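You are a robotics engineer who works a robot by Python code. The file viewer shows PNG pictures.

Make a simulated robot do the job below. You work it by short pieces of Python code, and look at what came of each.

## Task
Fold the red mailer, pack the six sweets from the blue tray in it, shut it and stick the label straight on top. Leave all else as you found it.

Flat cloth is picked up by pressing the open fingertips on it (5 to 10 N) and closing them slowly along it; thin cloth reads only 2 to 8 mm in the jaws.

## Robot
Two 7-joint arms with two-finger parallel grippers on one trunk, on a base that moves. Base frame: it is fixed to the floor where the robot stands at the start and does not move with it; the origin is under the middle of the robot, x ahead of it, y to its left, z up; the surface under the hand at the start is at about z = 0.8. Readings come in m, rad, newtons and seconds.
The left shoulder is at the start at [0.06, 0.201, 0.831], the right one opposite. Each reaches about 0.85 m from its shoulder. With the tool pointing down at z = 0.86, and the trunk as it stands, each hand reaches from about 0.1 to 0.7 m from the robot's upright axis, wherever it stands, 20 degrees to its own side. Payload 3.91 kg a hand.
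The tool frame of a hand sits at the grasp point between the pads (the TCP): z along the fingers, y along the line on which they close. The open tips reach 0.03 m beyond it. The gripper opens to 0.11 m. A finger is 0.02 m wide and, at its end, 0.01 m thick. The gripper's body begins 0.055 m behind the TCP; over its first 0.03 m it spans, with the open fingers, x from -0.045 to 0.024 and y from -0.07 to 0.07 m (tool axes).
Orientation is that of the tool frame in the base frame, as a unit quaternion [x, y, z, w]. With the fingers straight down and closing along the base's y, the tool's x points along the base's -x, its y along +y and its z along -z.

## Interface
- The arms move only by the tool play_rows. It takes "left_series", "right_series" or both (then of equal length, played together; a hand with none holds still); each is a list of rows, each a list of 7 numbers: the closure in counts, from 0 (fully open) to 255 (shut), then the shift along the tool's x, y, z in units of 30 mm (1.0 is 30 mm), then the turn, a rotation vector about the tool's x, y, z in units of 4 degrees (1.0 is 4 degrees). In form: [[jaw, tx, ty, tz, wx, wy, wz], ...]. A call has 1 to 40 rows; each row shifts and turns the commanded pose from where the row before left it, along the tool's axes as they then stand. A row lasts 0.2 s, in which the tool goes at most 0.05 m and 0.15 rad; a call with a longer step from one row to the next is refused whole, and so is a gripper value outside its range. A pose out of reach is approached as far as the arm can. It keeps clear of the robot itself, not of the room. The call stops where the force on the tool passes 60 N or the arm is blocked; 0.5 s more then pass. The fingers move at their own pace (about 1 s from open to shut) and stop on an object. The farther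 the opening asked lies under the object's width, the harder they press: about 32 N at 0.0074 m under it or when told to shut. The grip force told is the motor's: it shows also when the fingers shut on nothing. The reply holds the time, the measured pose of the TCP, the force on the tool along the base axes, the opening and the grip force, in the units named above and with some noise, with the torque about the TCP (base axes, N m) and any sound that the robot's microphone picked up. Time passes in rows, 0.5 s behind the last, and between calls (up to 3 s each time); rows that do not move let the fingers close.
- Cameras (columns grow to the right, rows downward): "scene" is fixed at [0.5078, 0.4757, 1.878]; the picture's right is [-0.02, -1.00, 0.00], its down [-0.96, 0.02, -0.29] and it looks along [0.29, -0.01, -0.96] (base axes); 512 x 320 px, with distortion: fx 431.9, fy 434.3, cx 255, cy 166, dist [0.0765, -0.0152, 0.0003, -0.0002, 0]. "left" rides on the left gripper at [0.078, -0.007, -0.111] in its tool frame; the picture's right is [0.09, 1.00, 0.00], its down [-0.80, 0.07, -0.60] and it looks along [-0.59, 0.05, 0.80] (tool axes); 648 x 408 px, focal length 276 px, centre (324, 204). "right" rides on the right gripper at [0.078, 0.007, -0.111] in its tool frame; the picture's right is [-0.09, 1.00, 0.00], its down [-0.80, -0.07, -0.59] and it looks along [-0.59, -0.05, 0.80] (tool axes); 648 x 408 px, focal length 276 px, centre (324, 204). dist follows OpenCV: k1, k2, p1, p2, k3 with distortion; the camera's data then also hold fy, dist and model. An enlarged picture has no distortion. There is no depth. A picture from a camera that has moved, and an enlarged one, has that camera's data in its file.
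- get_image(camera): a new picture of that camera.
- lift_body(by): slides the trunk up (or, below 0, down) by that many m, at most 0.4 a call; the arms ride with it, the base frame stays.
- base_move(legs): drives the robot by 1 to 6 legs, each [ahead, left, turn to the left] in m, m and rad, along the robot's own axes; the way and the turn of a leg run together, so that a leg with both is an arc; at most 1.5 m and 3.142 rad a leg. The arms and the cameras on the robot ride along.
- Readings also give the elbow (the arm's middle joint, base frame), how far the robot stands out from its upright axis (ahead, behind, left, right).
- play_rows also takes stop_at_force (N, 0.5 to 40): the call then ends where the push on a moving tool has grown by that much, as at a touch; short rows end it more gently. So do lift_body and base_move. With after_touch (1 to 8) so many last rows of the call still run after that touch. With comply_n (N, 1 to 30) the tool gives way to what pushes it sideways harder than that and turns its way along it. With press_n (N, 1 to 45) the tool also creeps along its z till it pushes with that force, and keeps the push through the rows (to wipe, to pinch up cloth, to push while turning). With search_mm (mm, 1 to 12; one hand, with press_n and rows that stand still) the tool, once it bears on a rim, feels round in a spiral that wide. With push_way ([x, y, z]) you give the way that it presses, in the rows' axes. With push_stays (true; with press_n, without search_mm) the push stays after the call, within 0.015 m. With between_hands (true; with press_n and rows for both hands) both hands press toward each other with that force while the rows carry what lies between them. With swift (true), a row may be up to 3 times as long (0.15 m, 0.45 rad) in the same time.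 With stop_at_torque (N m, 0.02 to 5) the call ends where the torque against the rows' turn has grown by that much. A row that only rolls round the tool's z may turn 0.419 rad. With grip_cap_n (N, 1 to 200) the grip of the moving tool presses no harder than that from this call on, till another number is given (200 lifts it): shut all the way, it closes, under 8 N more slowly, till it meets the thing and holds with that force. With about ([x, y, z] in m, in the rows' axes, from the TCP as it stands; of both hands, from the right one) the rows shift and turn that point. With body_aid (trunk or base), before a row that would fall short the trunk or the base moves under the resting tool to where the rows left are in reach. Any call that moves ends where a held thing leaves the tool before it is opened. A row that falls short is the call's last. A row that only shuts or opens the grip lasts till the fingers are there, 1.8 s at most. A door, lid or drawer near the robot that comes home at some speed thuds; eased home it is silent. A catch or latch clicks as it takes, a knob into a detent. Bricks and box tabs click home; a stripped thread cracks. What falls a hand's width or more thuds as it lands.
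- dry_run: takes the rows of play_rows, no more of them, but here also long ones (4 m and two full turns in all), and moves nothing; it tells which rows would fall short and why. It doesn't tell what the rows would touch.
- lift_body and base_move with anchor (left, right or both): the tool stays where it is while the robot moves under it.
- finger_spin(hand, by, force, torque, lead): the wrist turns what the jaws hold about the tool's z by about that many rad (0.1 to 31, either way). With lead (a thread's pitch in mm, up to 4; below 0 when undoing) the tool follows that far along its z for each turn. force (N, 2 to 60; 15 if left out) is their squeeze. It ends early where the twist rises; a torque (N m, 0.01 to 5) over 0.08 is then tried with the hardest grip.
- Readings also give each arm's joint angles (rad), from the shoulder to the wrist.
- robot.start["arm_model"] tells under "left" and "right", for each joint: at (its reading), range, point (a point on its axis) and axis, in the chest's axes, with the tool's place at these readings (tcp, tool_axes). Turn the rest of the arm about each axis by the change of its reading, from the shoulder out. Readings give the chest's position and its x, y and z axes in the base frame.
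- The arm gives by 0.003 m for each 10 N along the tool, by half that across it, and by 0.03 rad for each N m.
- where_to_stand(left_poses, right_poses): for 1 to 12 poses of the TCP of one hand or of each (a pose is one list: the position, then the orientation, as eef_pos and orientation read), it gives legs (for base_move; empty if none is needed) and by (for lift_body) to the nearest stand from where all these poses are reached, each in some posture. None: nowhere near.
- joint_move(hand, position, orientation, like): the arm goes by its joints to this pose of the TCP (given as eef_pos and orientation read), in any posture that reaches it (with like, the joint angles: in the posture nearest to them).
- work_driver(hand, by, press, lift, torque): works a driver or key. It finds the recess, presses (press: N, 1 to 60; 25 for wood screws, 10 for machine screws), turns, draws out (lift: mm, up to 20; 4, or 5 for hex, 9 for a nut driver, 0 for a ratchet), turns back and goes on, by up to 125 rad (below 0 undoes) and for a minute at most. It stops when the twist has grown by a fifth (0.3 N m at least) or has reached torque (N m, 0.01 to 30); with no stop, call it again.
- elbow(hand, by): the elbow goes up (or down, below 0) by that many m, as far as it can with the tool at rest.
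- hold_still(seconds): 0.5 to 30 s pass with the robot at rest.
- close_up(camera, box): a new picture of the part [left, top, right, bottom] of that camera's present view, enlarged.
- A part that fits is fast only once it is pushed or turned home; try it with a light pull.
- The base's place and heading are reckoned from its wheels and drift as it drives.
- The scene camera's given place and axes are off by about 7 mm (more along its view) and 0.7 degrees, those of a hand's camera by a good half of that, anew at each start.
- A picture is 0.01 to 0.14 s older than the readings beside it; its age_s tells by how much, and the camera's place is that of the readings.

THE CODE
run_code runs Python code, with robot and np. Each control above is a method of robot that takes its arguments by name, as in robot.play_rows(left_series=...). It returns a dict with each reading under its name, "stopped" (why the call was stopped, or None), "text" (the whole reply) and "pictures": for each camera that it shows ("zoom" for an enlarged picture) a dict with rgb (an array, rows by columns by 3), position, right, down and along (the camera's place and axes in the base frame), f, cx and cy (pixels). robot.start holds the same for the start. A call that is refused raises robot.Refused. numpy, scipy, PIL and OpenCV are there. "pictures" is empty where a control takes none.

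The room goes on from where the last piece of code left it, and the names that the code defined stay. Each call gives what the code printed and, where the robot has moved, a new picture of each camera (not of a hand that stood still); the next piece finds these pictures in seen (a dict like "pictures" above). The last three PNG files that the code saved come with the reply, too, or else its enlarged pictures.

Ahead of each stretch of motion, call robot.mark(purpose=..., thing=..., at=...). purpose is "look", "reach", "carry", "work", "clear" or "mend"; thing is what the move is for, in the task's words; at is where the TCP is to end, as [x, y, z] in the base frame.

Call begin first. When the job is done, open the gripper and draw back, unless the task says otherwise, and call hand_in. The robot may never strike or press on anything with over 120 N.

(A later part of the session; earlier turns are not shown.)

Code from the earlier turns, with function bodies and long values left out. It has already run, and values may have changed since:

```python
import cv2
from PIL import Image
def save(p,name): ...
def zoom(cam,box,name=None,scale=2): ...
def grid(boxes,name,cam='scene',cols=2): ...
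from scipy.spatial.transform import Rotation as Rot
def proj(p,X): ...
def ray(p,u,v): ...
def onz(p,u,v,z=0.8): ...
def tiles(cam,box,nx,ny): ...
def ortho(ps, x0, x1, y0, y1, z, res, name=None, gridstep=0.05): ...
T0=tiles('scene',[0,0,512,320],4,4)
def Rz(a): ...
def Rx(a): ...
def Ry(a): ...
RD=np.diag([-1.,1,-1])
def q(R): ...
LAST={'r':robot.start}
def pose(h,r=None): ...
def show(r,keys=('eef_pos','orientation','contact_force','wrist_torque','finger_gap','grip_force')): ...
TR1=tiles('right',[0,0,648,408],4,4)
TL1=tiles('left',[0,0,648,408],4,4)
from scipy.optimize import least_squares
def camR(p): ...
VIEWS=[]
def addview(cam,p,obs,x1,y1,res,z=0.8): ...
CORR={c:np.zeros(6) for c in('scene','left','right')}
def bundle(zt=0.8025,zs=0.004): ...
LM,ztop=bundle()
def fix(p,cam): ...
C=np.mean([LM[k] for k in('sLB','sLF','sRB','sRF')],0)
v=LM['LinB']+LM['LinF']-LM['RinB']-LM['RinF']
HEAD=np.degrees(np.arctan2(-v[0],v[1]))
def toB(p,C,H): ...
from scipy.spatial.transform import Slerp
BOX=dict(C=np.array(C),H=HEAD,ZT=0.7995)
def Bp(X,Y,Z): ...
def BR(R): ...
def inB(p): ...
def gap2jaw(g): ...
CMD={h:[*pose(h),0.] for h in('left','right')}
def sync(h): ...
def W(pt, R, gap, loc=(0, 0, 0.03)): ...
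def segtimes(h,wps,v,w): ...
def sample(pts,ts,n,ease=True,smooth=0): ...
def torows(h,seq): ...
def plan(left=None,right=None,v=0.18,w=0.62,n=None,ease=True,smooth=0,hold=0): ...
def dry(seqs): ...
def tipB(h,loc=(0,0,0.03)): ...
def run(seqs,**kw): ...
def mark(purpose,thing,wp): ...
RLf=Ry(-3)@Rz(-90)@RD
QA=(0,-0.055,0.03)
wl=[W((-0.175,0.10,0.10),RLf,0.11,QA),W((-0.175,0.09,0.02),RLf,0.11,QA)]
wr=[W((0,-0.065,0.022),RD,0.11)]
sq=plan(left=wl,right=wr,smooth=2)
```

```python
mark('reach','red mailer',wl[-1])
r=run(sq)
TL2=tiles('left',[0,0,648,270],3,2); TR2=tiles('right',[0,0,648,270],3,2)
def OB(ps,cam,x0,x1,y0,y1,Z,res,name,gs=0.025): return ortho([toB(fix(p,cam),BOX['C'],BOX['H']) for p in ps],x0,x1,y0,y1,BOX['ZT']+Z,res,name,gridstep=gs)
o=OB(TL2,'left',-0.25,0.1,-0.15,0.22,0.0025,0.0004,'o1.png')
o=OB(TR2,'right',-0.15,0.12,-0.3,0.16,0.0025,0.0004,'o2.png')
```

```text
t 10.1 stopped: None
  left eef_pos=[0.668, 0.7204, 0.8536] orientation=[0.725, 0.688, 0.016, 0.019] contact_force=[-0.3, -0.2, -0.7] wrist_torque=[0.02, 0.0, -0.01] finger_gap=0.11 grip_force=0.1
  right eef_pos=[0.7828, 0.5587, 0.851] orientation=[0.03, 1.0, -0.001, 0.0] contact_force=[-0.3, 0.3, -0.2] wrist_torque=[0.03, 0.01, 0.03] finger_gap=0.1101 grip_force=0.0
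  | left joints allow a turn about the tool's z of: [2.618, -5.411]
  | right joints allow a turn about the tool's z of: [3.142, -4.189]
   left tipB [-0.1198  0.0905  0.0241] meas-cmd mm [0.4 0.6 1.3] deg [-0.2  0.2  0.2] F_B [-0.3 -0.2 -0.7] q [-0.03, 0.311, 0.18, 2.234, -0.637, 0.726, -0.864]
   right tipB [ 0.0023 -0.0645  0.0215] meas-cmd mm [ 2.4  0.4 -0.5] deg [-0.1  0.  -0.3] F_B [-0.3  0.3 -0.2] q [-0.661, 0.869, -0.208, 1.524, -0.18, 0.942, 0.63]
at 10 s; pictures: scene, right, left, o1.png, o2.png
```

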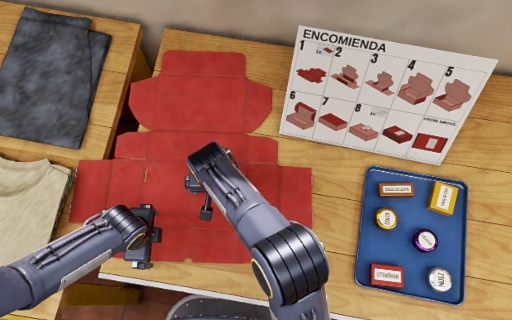

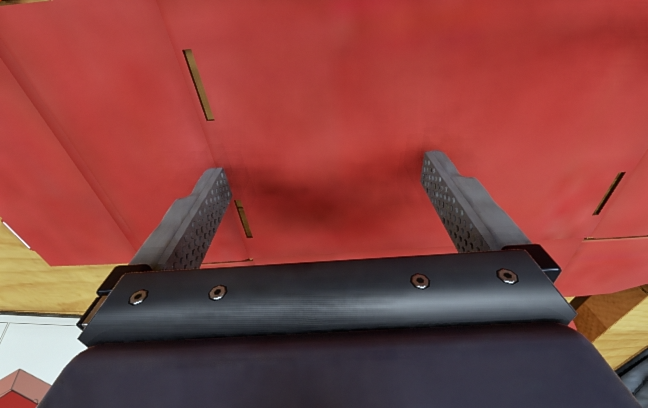

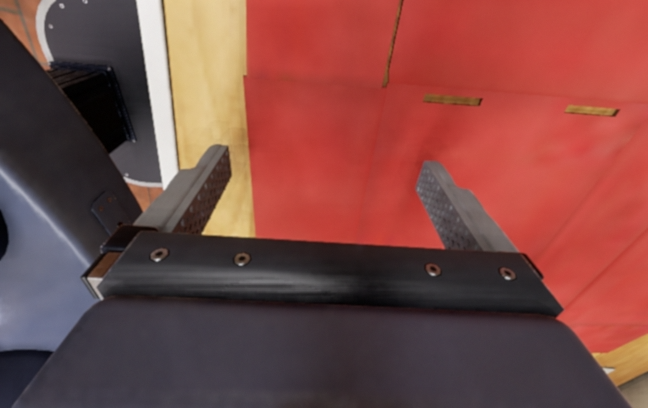

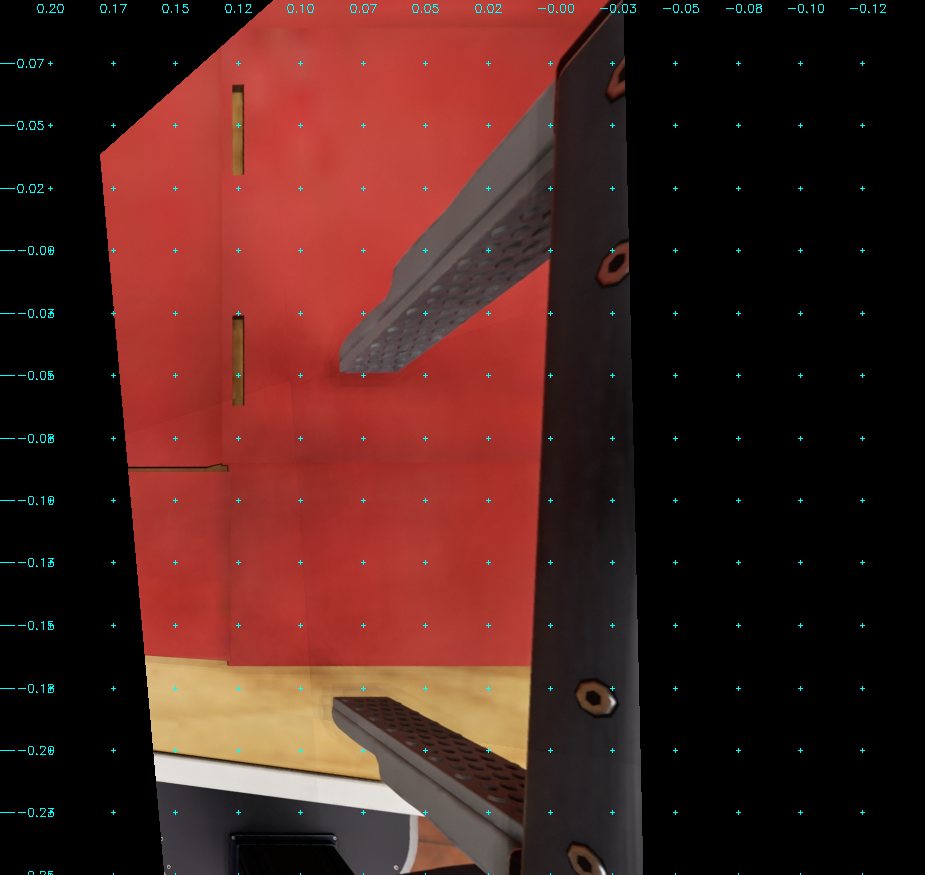

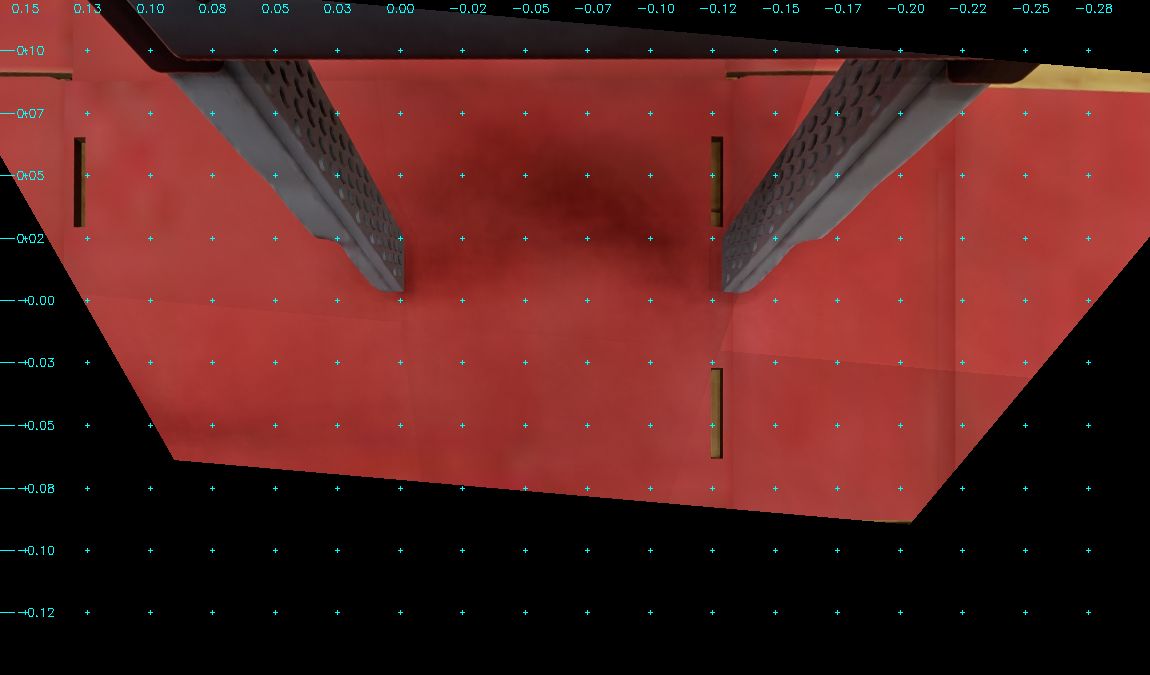

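```python
for h in('left','right'): sync(h)
wr=[W((0,-0.065,0.006),RD,0.11)]; wl=[W((-0.172,0.09,0.004),RLf,0.11,QA)]
mark('reach','red mailer',wl[-1])
run(plan(left=wl,right=wr,n=2))
mark('work','red mailer',W((0,-0.065,0.0025),RD,0.11))
def still(h,n,jaw=None): 
    return {h:[(CMD[h][0],CMD[h][1],CMD[h][2] if jaw is None else jaw)]*n}
r=run(still('right',4),press_n=20,push_stays=True); print(r['text'][-600:])
wl=[W((-0.172,0.09,-0.003),RLf,0.11,QA)]
mark('reach','red mailer',wl[-1])
r=run(plan(left=wl,n=10,ease=False),stop_at_force=1.5)
print(tipB('left',QA),tipB('left',(0,0.055,0.03)))
```

```text
t 11.6 stopped: None
  left eef_pos=[0.6692, 0.7192, 0.8376] orientation=[0.729, 0.684, 0.018, 0.022] contact_force=[0.5, 0.2, 0.9] wrist_torque=[0.01, 0.0, 0.01] finger_gap=0.11 grip_force=0.2
  right eef_pos=[0.7792, 0.5593, 0.8348] orientation=[0.026, 1.0, -0.001, -0.001] contact_force=[0.1, 0.1, 0.3] wrist_torque=[0.0, 0.0, 0.0] finger_gap=0.1101 grip_force=0.1
  | left joints allow a turn about the tool's z of: [2.443, -5.411]
  | right joints allow a turn about the tool's z of: [3.142, -4.189]
   left tipB [-0.1183  0.0894  0.0081] meas-cmd mm [-1.4 -0.4  1.3] deg [-0.2 -0.2 -0.5] F_B [0.5 0.2 0.9] q [-0.033, 0.358, 0.154, 2.246, -0.693, 0.667, -0.831]
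   right tipB [-0.0014 -0.0641  0.0053] meas-cmd mm [-1.2  1.  -0.7] deg [-0.1  0.1  0.2] F_B [0.1 0.1 0.3] q [-0.654, 0.888, -0.208, 1.548, -0.185, 0.901, 0.628]
t 12.6 stopped: None
  left eef_pos=[0.6696, 0.7198, 0.8371] orientation=[0.729, 0.684, 0.018, 0.022] contact_force=[-0.4, -0.8, -0.7] wrist_torque=[0.0, 0.01, 0.01] finger_gap=0.11 grip_force=0.0
  right eef_pos=[0.779, 0.5589, 0.8329] orientation=[0.024, 1.0, 0.001, 0.0] contact_force=[-4.5, -1.8, 21.5] wrist_torque=[-0.02, 0.12, 0.02] finger_gap=0.1097 grip_force=0.1
  | left_mean force: [-0.23, -0.14, 0.17]
  | right_mean force: [-3.56, -2.08, 14.74]
  | right joints allow a turn about the tool's z of: [3.142, -4.189]
   right tipB [-0.0015 -0.0644  0.0034] meas-cmd mm [0. 0. 0.] deg [0. 0. 0.] F_B [-4.4 -2.  21.5] q [-0.651, 0.895, -0.206, 1.545, -0.183, 0.895, 0.625]
.5]
right_mean force: [-3.56, -2.08, 14.74]
right_still pressing with: 20
right_wrist_torque: [-0.02, 0.12, 0.02]
right_finger_gap: 0.1097
right_grip_force: 0.1
right_joint angles: [-0.651, 0.895, -0.206, 1.545, -0.183, 0.895, 0.625]
right_elbow: [0.5745, 0.4253, 1.2312]
right joints allow a turn about the tool's z of: [3.142, -4.189]
trunk travel left (down, up): [-0.424, 0.166]
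robot x, y, heading: [0.3118, 0.562, -0.064]
stands out: [0.522, 0.287, 0.375, 0.298]
chest position: [0.3132, 0.5661, 0.9808]
chest axes: [[0.9983, -0.0587, -0.0003], [0.0587, 0.9983, -0.0004], [0.0003, 0.0004, 1.0]]
t 14.4 stopped: stopped in row 6 (left hand): the force on the tool changed by as much as was asked; the commanded pose now lies on the row's line, as far along as the tool got
  left eef_pos=[0.6701, 0.7183, 0.834] orientation=[0.729, 0.684, 0.017, 0.021] contact_force=[-0.8, 0.5, 1.0] wrist_torque=[0.03, 0.06, 0.03] finger_gap=0.11 grip_force=0.1
  right eef_pos=[0.779, 0.5589, 0.8329] orientation=[0.024, 1.0, 0.001, -0.001] contact_force=[-5.4, -4.4, 19.3] wrist_torque=[-0.01, 0.1, 0.01] finger_gap=0.1097 grip_force=0.0
  | left joints allow a turn about the tool's z of: [2.443, -5.411]
  | stopped in row 6 (left hand): the force on the tool changed by as much as was asked; the commanded pose now lies on the row's line, as far along as the tool got
   left tipB [-0.1174  0.0885  0.0045] meas-cmd mm [0. 0. 0.] deg [0. 0. 0.] F_B [-0.8  0.5  1. ] q [-0.033, 0.374, 0.147, 2.243, -0.703, 0.656, -0.822]
[-0.1724  0.089   0.0016] [-0.0625  0.0881  0.0075]
at 14 s; pictures: scene, right, left
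```

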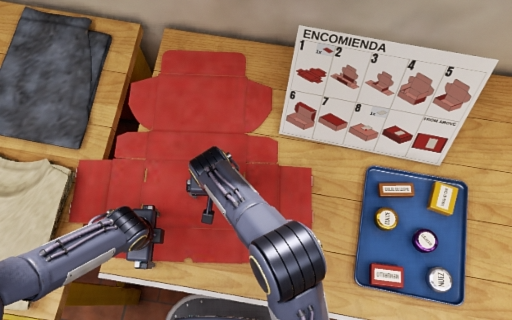

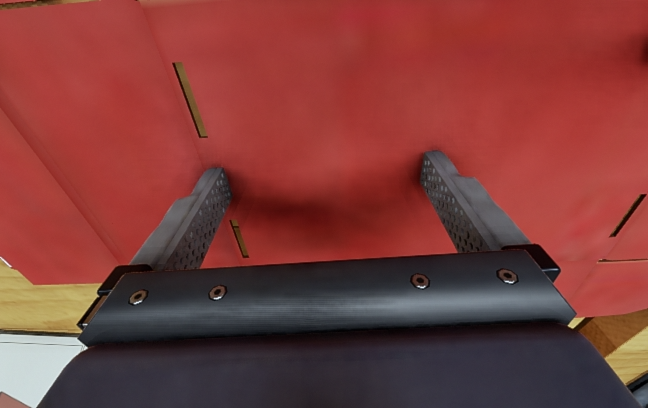

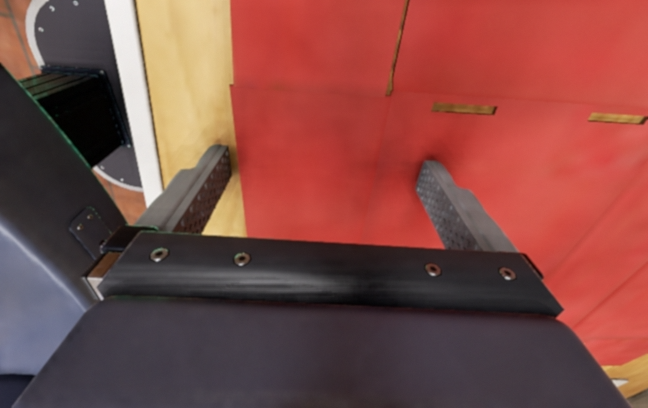

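```python
BOX['ZT']=0.8005
mark('work','red mailer',CMD['left'])
r=run(still('left',6,jaw=gap2jaw(0.06)),grip_cap_n=5)
g=r['left_finger_gap']; print(tipB('left',(0,-g/2,0.03)))
p=zoom('left',[170,120,300,202],'z1.png')
```

```text
t 20.5 stopped: None
  left eef_pos=[0.6682, 0.7212, 0.8331] orientation=[0.729, 0.684, 0.018, 0.013] contact_force=[-6.7, 2.8, 0.0] wrist_torque=[0.08, 0.22, -0.13] finger_gap=0.0815 grip_force=3.3
  right eef_pos=[0.7807, 0.5582, 0.833] orientation=[0.028, 1.0, 0.001, 0.001] contact_force=[1.4, -1.7, 18.5] wrist_torque=[-0.02, 0.0, -0.2] finger_gap=0.1098 grip_force=0.0
  | left_mean force: [-5.19, 2.17, -0.03]
  | right_mean force: [-0.33, -1.77, 18.75]
  | left joints allow a turn about the tool's z of: [2.443, -5.411]
   left tipB [-0.1198  0.0917  0.0026] meas-cmd mm [-1.9  2.9 -0.9] deg [0.7 0.5 0. ] F_B [-6.8  2.4  0. ] q [-0.038, 0.379, 0.145, 2.241, -0.705, 0.67, -0.817]
[-0.1605  0.092   0.0009]
at 21 s; pictures: scene, left, z1.png
```

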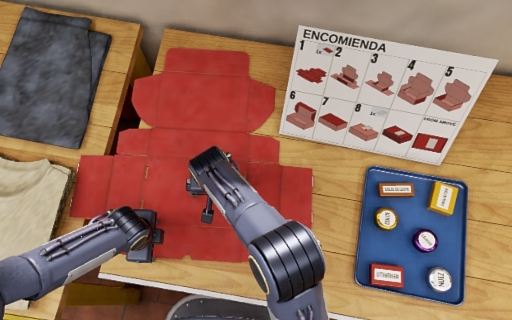

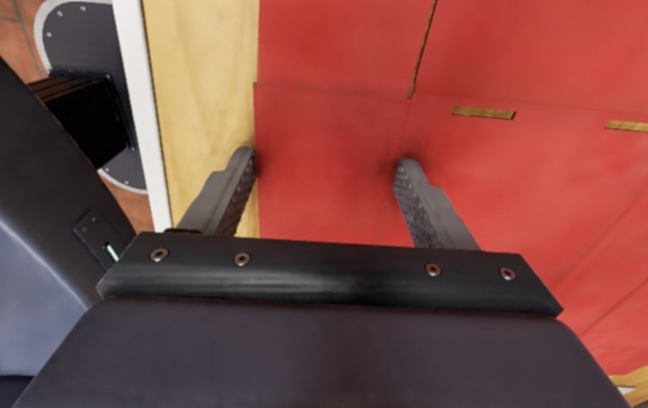

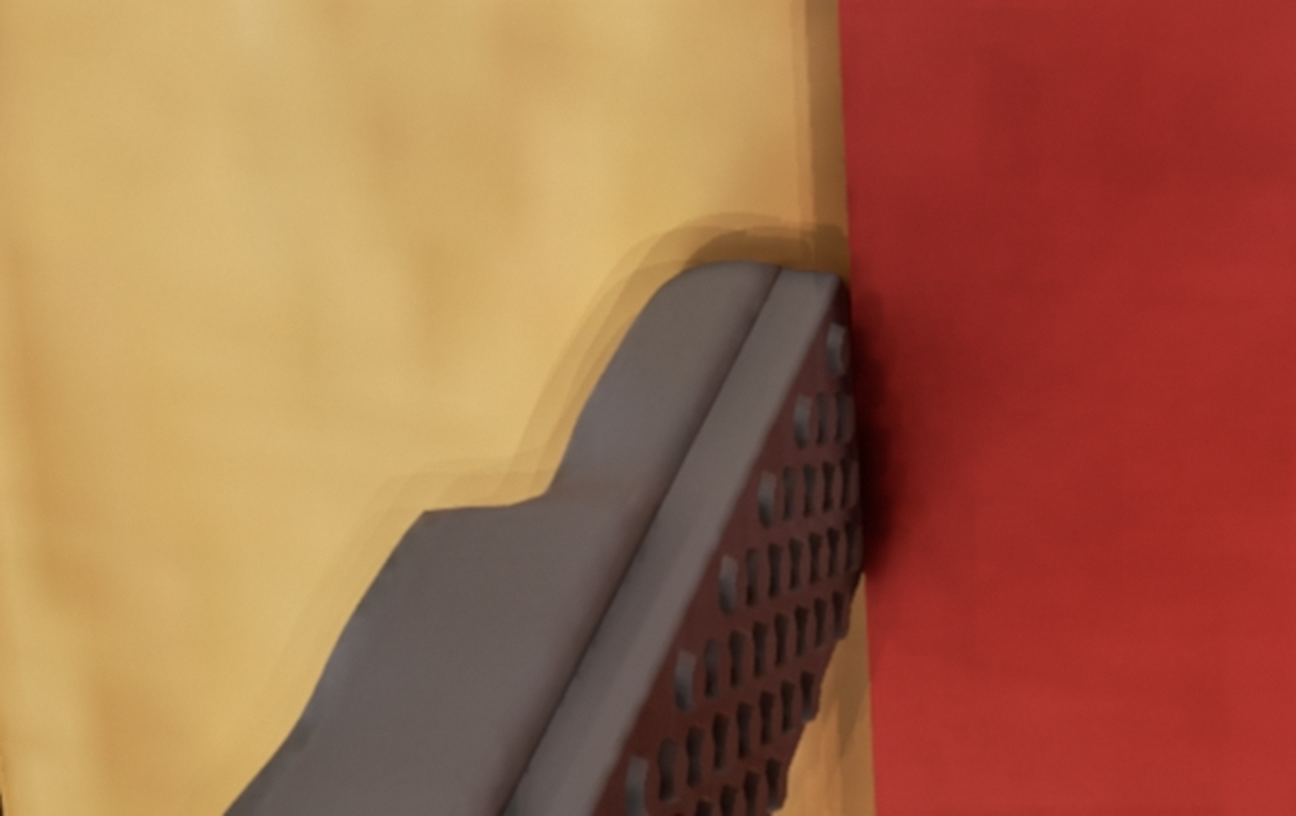

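```python
p0,R0,j0=CMD['left']
ths=np.radians([3,8,14,21,28,35,42,49,56,62])
sq={'left':[(p0+Rz(BOX['H']-2)@np.array([0.081*(1-np.cos(t)),0,0.081*np.sin(t)]),R0,j0) for t in ths]}
mark('work','red mailer',sq['left'][-1])
r=run(sq)
g=r['left_finger_gap']; print(tipB('left',(0,-g/2,0.03)))
```

```text
t 24.6 stopped: None
  left eef_pos=[0.7142, 0.717, 0.9049] orientation=[0.728, 0.685, 0.021, 0.02] contact_force=[0.6, -1.0, 0.4] wrist_torque=[0.0, -0.01, 0.01] finger_gap=0.0598 grip_force=0.1
  right eef_pos=[0.7807, 0.5582, 0.833] orientation=[0.028, 1.0, 0.001, 0.001] contact_force=[1.1, -1.1, 19.4] wrist_torque=[-0.08, 0.06, -0.16] finger_gap=0.1098 grip_force=0.1
  | left joints allow a turn about the tool's z of: [2.094, -5.236]
   left tipB [-0.0732  0.0899  0.0745] meas-cmd mm [ 1.3  2.6 -0.6] deg [ 0.4 -0.3  0.2] F_B [ 0.7 -1.   0.4] q [-0.028, 0.297, 0.222, 2.025, -0.538, 0.929, -0.995]
[-0.1031  0.0901  0.0727]
at 25 s; pictures: scene, left
```

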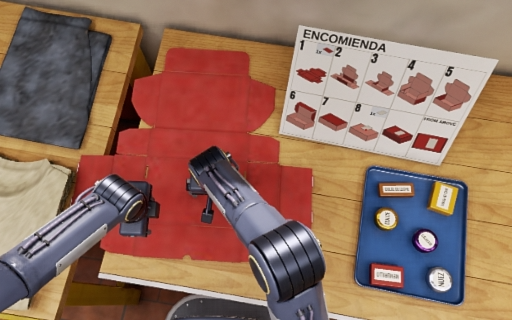

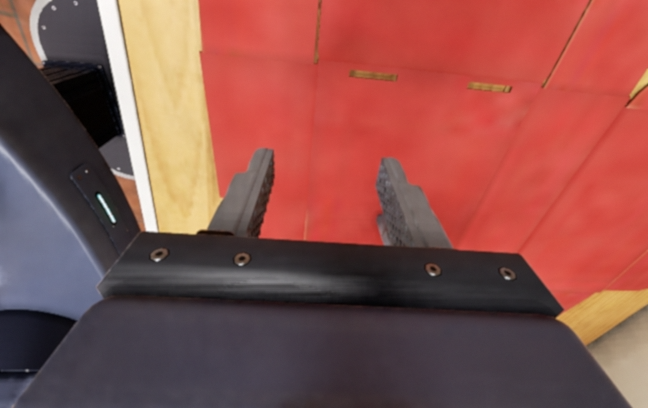

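```python
# 3D model of the mailer: panels as polygons in flat coordinates, hinge tree
def mir(P): return [(x,-y) for x,y in P]
def mirx(P): return [(-x,y) for x,y in P]
earB=[(0.090,0.131),(0.090,0.2095),(0.0935,0.2132),(0.1505,0.2132),(0.1625,0.188),(0.166,0.131)]
flap=[(0.171,0.123),(0.174,0.136),(0.180,0.148),(0.189,0.159),(0.201,0.170),(0.220,0.183),(0.243,0.195),(0.307,0.195),(0.332,0.123)]
outer=[(-0.0885,0.1335),(-0.0885,0.2162),(0.0885,0.2162),(0.0885,0.1335)]
strip=[(-0.084,0.2162),(-0.084,0.222),(0.084,0.222),(0.084,0.2162)]
inner=[(-0.084,0.222),(-0.0812,0.3016),(-0.062,0.3016),(-0.06,0.3045),(-0.032,0.3045),(-0.03,0.3016),(0.03,0.3016),(0.032,0.3045),(0.06,0.3045),(0.062,0.3016),(0.0812,0.3016),(0.084,0.222)]
PAN={ # name:(parent, polygon, hinge point, axis (positive angle folds up))
'floor':(None,[(-0.0875,-0.1335),(-0.0875,0.1335),(0.0875,0.1335),(0.0875,-0.1335)],None,None),
'front':('floor',[(-0.0875,0.1313),(-0.1683,0.1313),(-0.1683,0.0105),(-0.161,0.008),(-0.158,0),(-0.161,-0.008),(-0.1683,-0.0105),(-0.1683,-0.1313),(-0.0875,-0.1313)],(-0.0875,0),(0,1,0)),
'back':('floor',[(0.0875,0.1313),(0.169,0.1313),(0.169,-0.1313),(0.0875,-0.1313)],(0.0875,0),(0,-1,0)),
'eFL':('front',mirx(earB),(0,0.131),(1,0,0)),'eFR':('front',mir(mirx(earB)),(0,-0.131),(-1,0,0)),
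'eBL':('back',earB,(0,0.131),(1,0,0)),'eBR':('back',mir(earB),(0,-0.131),(-1,0,0)),
'oL':('floor',outer,(0,0.1335),(1,0,0)),'oR':('floor',mir(outer),(0,-0.1335),(-1,0,0)),
'sL':('oL',strip,(0,0.2162),(1,0,0)),'sR':('oR',mir(strip),(0,-0.2162),(-1,0,0)),
'iL':('sL',inner,(0,0.222),(1,0,0)),'iR':('sR',mir(inner),(0,-0.222),(-1,0,0)),
'lid':('back',[(0.1695,0.123),(0.339,0.123),(0.339,-0.123),(0.1695,-0.123)],(0.1695,0),(0,-1,0)),
'fL':('lid',flap,(0,0.123),(1,0,0)),'fR':('lid',mir(flap),(0,-0.123),(-1,0,0)),
'tuck':('lid',[(0.339,0.118),(0.394,0.118),(0.4085,0.112),(0.4145,0.098),(0.4145,-0.098),(0.4085,-0.112),(0.394,-0.118),(0.339,-0.118)],(0.339,0),(0,-1,0))}
ANG={k:0. for k in PAN}; TH=0.0025; HZ=0.00125
def frames(A):
    T={}
    for k,(par,poly,hp,ax) in PAN.items():
        if par is None: T[k]=(np.eye(3),np.zeros(3)); continue
        R=Rot.from_rotvec(np.radians(A[k])*np.array(ax,float)).as_matrix(); h=np.r_[hp,HZ]; Rp,tp=T[par]
        T[k]=(Rp@R,Rp@(h-R@h)+tp)
    return T
def pt3(k,xy,A,z=TH,T=None):
    R,t=(T or frames(A))[k]; return R@np.r_[xy,z]+t
def overlay(p,cam,name=None,A=None,scale=2,col=(0,255,0)):
    A=A or ANG; pc=toB(fix(p,cam),BOX['C'],BOX['H']); im=cv2.resize(p['rgb'],None,fx=scale,fy=scale,interpolation=cv2.INTER_CUBIC); T=frames(A)
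    for k in PAN:
        P=np.array([pt3(k,xy,A,TH,T) for xy in PAN[k][1]])+[0,0,BOX['ZT']]
        P=np.concatenate([np.linspace(a,b,8) for a,b in zip(P,np.roll(P,-1,0))]); ok=(P-pc['position'])@pc['along']>0.02
        uv=(proj(pc,P)+0.5)*scale-0.5
        for i in range(len(P)-1):
            if ok[i] and ok[i+1] and np.abs(uv[i:i+2]).max()<5000: cv2.line(im,tuple((uv[i]*16).astype(int).tolist()),tuple((uv[i+1]*16).astype(int).tolist()),col,1,cv2.LINE_AA,4)
    if name: Image.fromarray(im).save(name)
    return im
TS=tiles('scene',[40,20,340,320],3,4)
o=OB(TS,'scene',-0.25,0.45,-0.35,0.35,0.0025,0.0005,'o2.png')
TL2=tiles('left',[0,0,648,270],3,2)
o=OB(TL2,'left',-0.25,0.25,-0.15,0.22,0.0025,0.0004,'o1.png')
```

```text
at 25 s; pictures: o2.png, o1.png
```

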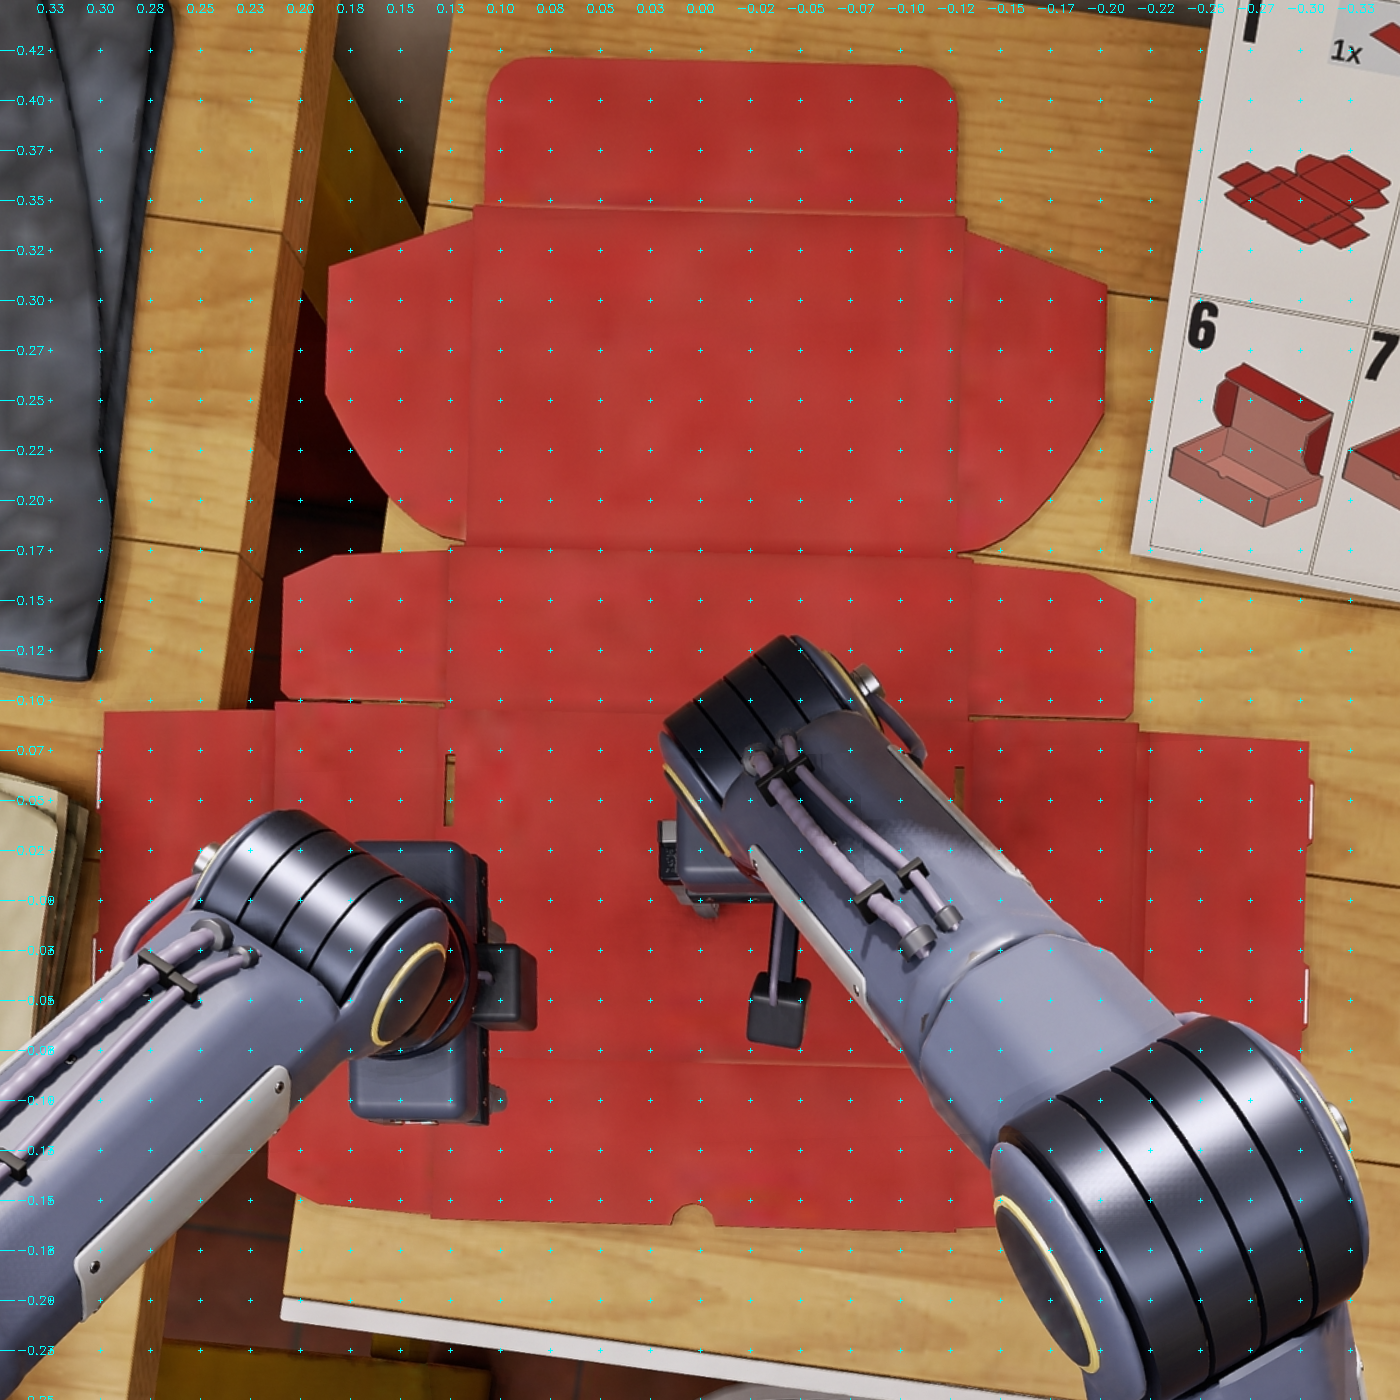

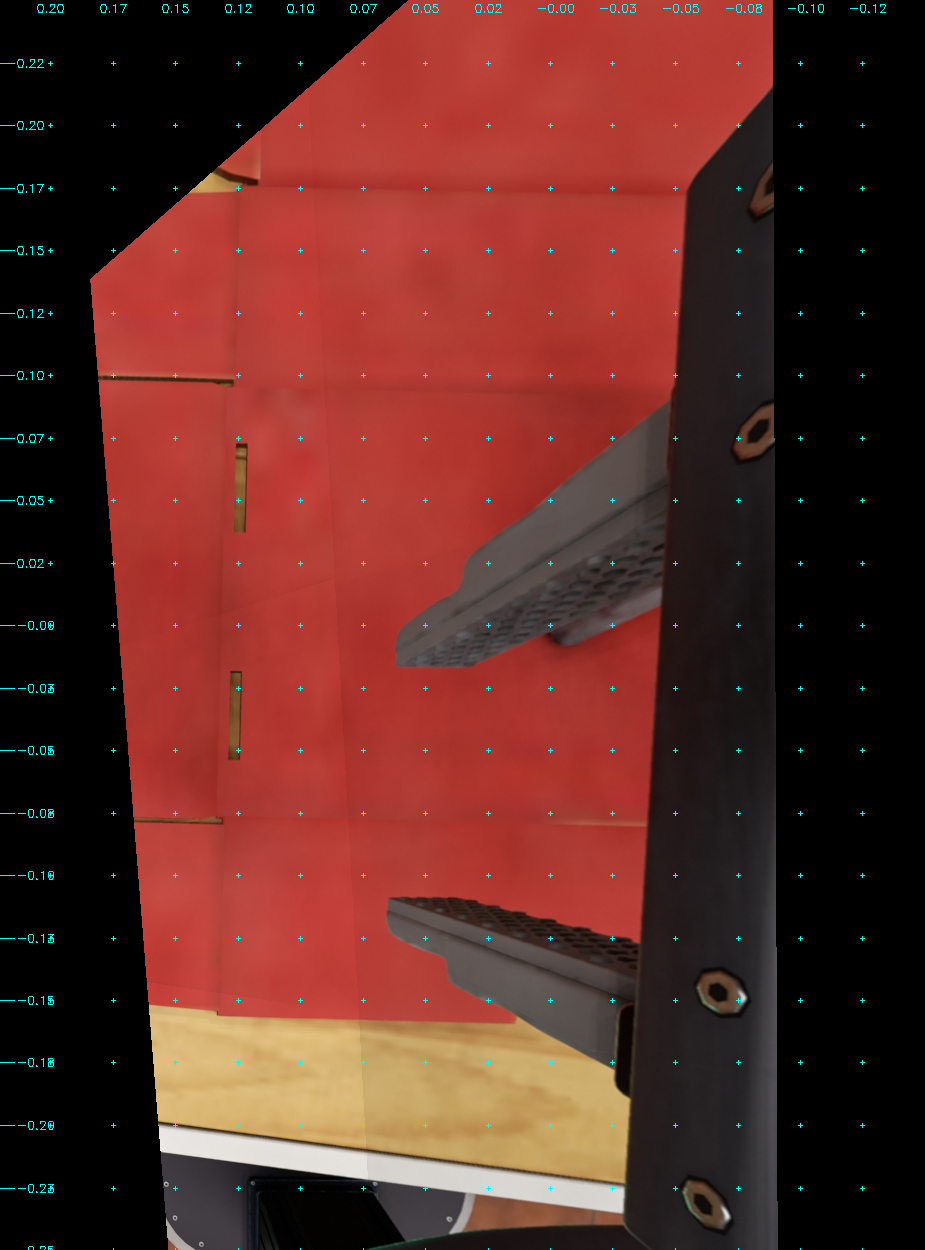

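```python
C0=BOX['C'].copy(); H0=BOX['H']
sync('left'); CMD['left'][2]=0.
# test in the present frame
for beta in (25,18):
    Rh=Ry(-beta)@Rz(-90)@RD
    wl=[W((-0.25,0.10,0.04),Rh,0.11,QA),W((-0.228,0.10,-0.018),Rh,0.11,QA),W((-0.215,0.10,0.03),Rh,0.11,QA)]
    dry(plan(left=wl))
```

```text
dry(8 rows): left hand would fall short: row 5, 6 (row 5: joint 4 at its end (1 is at the shoulder); short by 0.017 m and 0.035 rad; another posture of the arm reaches the last pose; with body_aid the robot looks for a place from which the rows are in reach)
dry(8 rows): every row is in reach
at 25 s; pictures: scene
```

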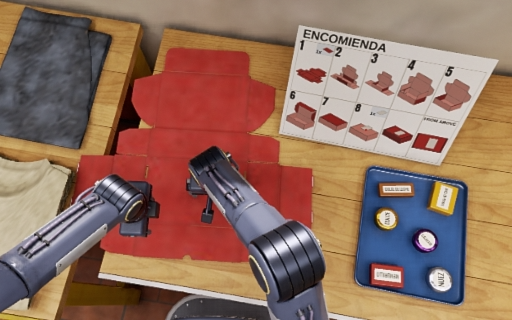

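```python
sync('right')
p0,R0,j0=CMD['right']
wr=[(p0+Rz(H0)@np.array([-0.074,0.001,0]),Rz(1.4)@R0,j0)]
mark('work','red mailer',wr[-1])
r=run(plan(right=wr,n=7),press_n=14,push_stays=True)
TS=tiles('scene',[40,20,340,320],3,4)
o=OB(TS,'scene',-0.28,0.42,-0.35,0.35,0.0015,0.0005,'o2.png')
```

```text
t 26.3 stopped: None
  left eef_pos=[0.7144, 0.7165, 0.9051] orientation=[0.729, 0.684, 0.02, 0.019] contact_force=[-0.2, -1.2, -0.4] wrist_torque=[-0.03, 0.02, -0.02] finger_gap=0.06 grip_force=0.1
  right eef_pos=[0.7088, 0.5641, 0.8327] orientation=[0.012, 1.0, 0.0, 0.002] contact_force=[4.4, -0.9, 16.5] wrist_torque=[-0.15, -0.03, 0.06] finger_gap=0.1098 grip_force=0.0
  | right joints allow a turn about the tool's z of: [3.316, -4.363]
   right tipB [-0.0717 -0.0632  0.0022] meas-cmd mm [0. 0. 0.] deg [0. 0. 0.] F_B [ 4.4 -0.7 16.5] q [-0.764, 0.787, -0.215, 1.799, -0.201, 0.77, 0.717]
at 26 s; pictures: scene, right, o2.png
```

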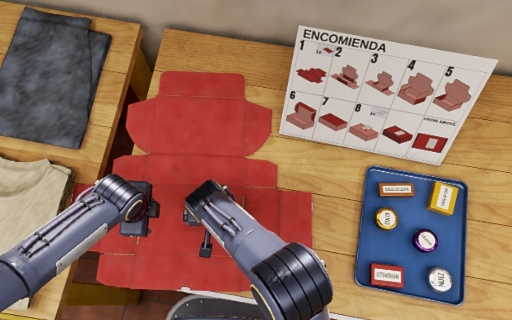

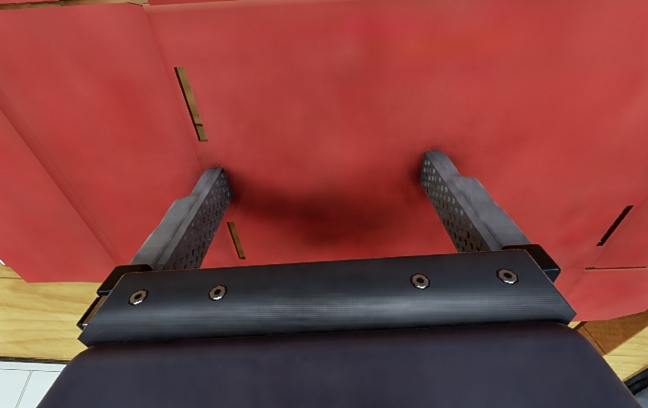

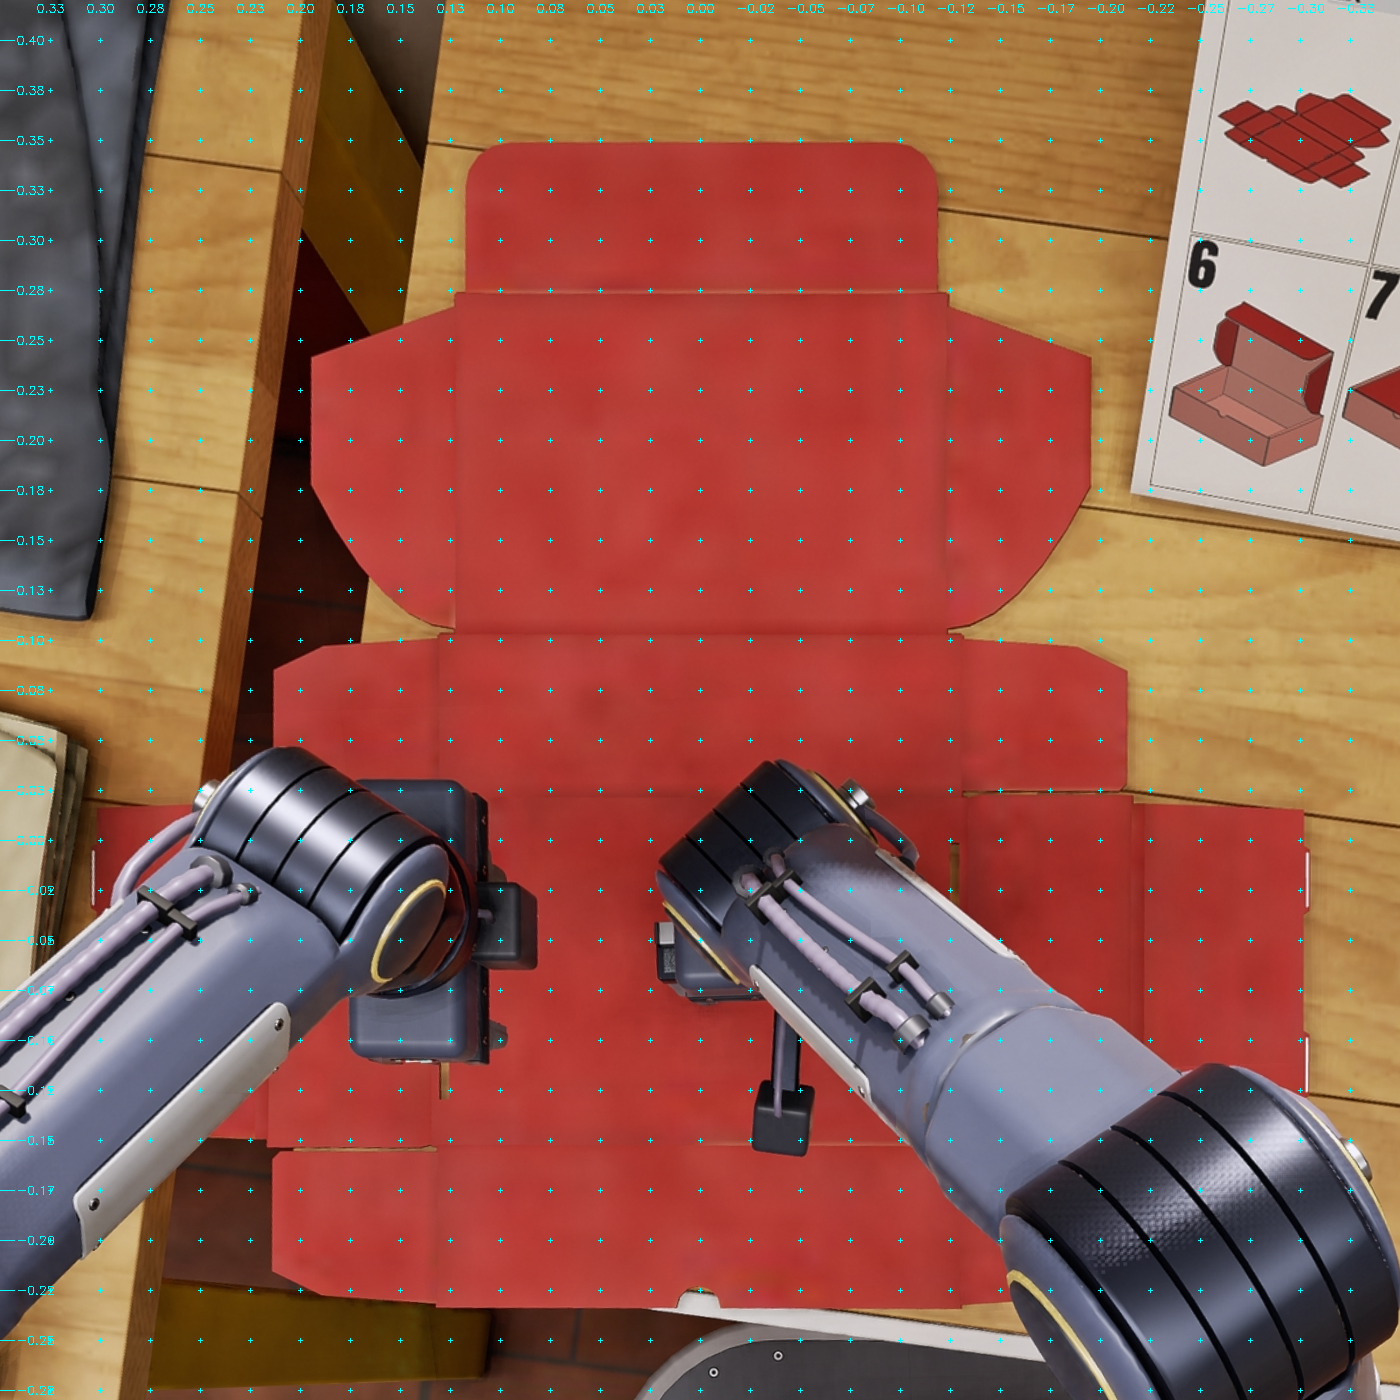

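```python
BOX['C']=C0+Rz(H0)[:2,:2]@np.array([-0.0645,-0.0005])
def RLb(beta): return Ry(-beta)@Rz(-90)@RD
def frontQ(th,beta,d,dl,Y=0.105,r=0.081):
    t,b=np.radians([th,beta]); E=np.array([-0.0875-r*np.cos(t),r*np.sin(t)])
    Q=E+d*np.array([np.sin(b),-np.cos(b)])+dl*np.array([np.cos(b),np.sin(b)])
    return W((Q[0],Y,Q[1]),RLb(beta),0.11,QA)
sync('left'); CMD['left'][2]=gap2jaw(0.06)
wl=[W((-0.178,0.105,0.035),RLb(15),0.11,QA),W((-0.176,0.105,0.0),RLb(18),0.11,QA),frontQ(0,18,0.017,-0.005)]
sq=plan(left=wl,v=0.12); dry(sq)
mark('reach','red mailer',wl[-1]); r=run(sq,grip_cap_n=200)
print(tipB('left',QA))
wl=[frontQ(0,18,0.017,0.0),frontQ(7,18,0.017,0.0015),frontQ(15,18,0.017,0.002),frontQ(25,20,0.018,0.002),frontQ(35,23,0.019,0.001),frontQ(45,26,0.02,0.0)]
if not r['stopped']:
    sq={'left':[w_ for w_ in wl]+[wl[-1]]*4}
    mark('work','red mailer',wl[-1]); r=run(sq)
    print(tipB('left',QA))
```

```text
dry(9 rows): every row is in reach
t 28.5 stopped: None
  left eef_pos=[0.5978, 0.7372, 0.8273] orientation=[0.717, 0.679, 0.108, 0.114] contact_force=[-0.6, 0.0, -0.3] wrist_torque=[0.01, 0.03, -0.01] finger_gap=0.1087 grip_force=0.0
  right eef_pos=[0.7082, 0.5646, 0.8326] orientation=[0.01, 1.0, 0.0, 0.001] contact_force=[3.5, -0.8, 13.2] wrist_torque=[-0.14, -0.06, 0.06] finger_gap=0.1101 grip_force=0.0
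  | left joints allow a turn about the tool's z of: [2.967, -2.967]
   left tipB [-0.1185  0.104  -0.0017] meas-cmd mm [-2.9 -0.8 -1. ] deg [-0.  -0.1  0.1] F_B [-0.6 -0.  -0.3] q [-0.038, 0.187, 0.155, 2.66, -1.506, 0.421, 0.009]
[-0.1708  0.104  -0.0188]
t 30.7 stopped: None
  left eef_pos=[0.6241, 0.7363, 0.8888] orientation=[0.707, 0.672, 0.153, 0.16] contact_force=[-5.5, 0.9, -0.9] wrist_torque=[-0.02, 0.17, -0.08] finger_gap=0.1095 grip_force=2.2
  right eef_pos=[0.7081, 0.5645, 0.8326] orientation=[0.016, 1.0, 0.0, 0.002] contact_force=[4.0, 0.3, 12.3] wrist_torque=[-0.09, -0.09, -0.26] finger_gap=0.1098 grip_force=0.0
  | left_mean force: [-5.36, 1.38, -0.71]
  | right_mean force: [3.88, -0.81, 14.43]
  | left joints allow a turn about the tool's z of: [2.618, -3.491]
   left tipB [-0.0885  0.1047  0.0612] meas-cmd mm [-1.8 -0.3 -2.1] deg [0.1 0.4 0.3] F_B [-5.5  0.6 -0.9] q [-0.051, -0.073, 0.23, 2.59, -1.054, 0.485, -0.44]
[-0.1382  0.1044  0.0375]
at 31 s; pictures: scene, left
```

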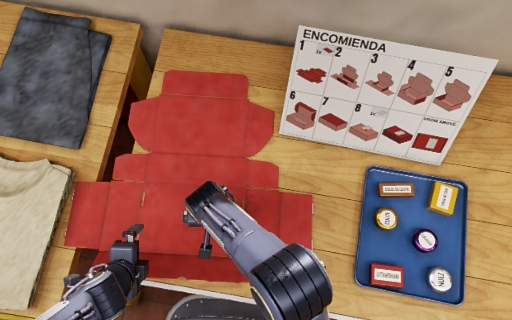

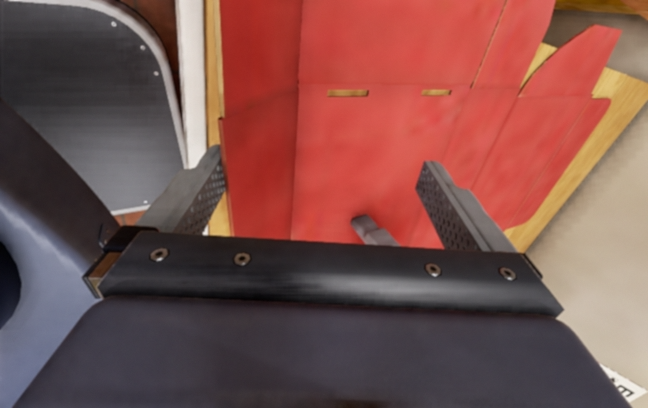

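```python
p=zoom('left',[170,100,300,202],'z1.png')
ANG['front']=30
pl=robot.get_image(camera='left')['pictures']['left']; im=overlay(pl,'left','z2.png')
ps=zoom('scene',[55,130,330,310]); im=overlay(ps,'scene','z3.png',scale=3)
```

```text
at 31 s; pictures: z1.png, z2.png, z3.png
```

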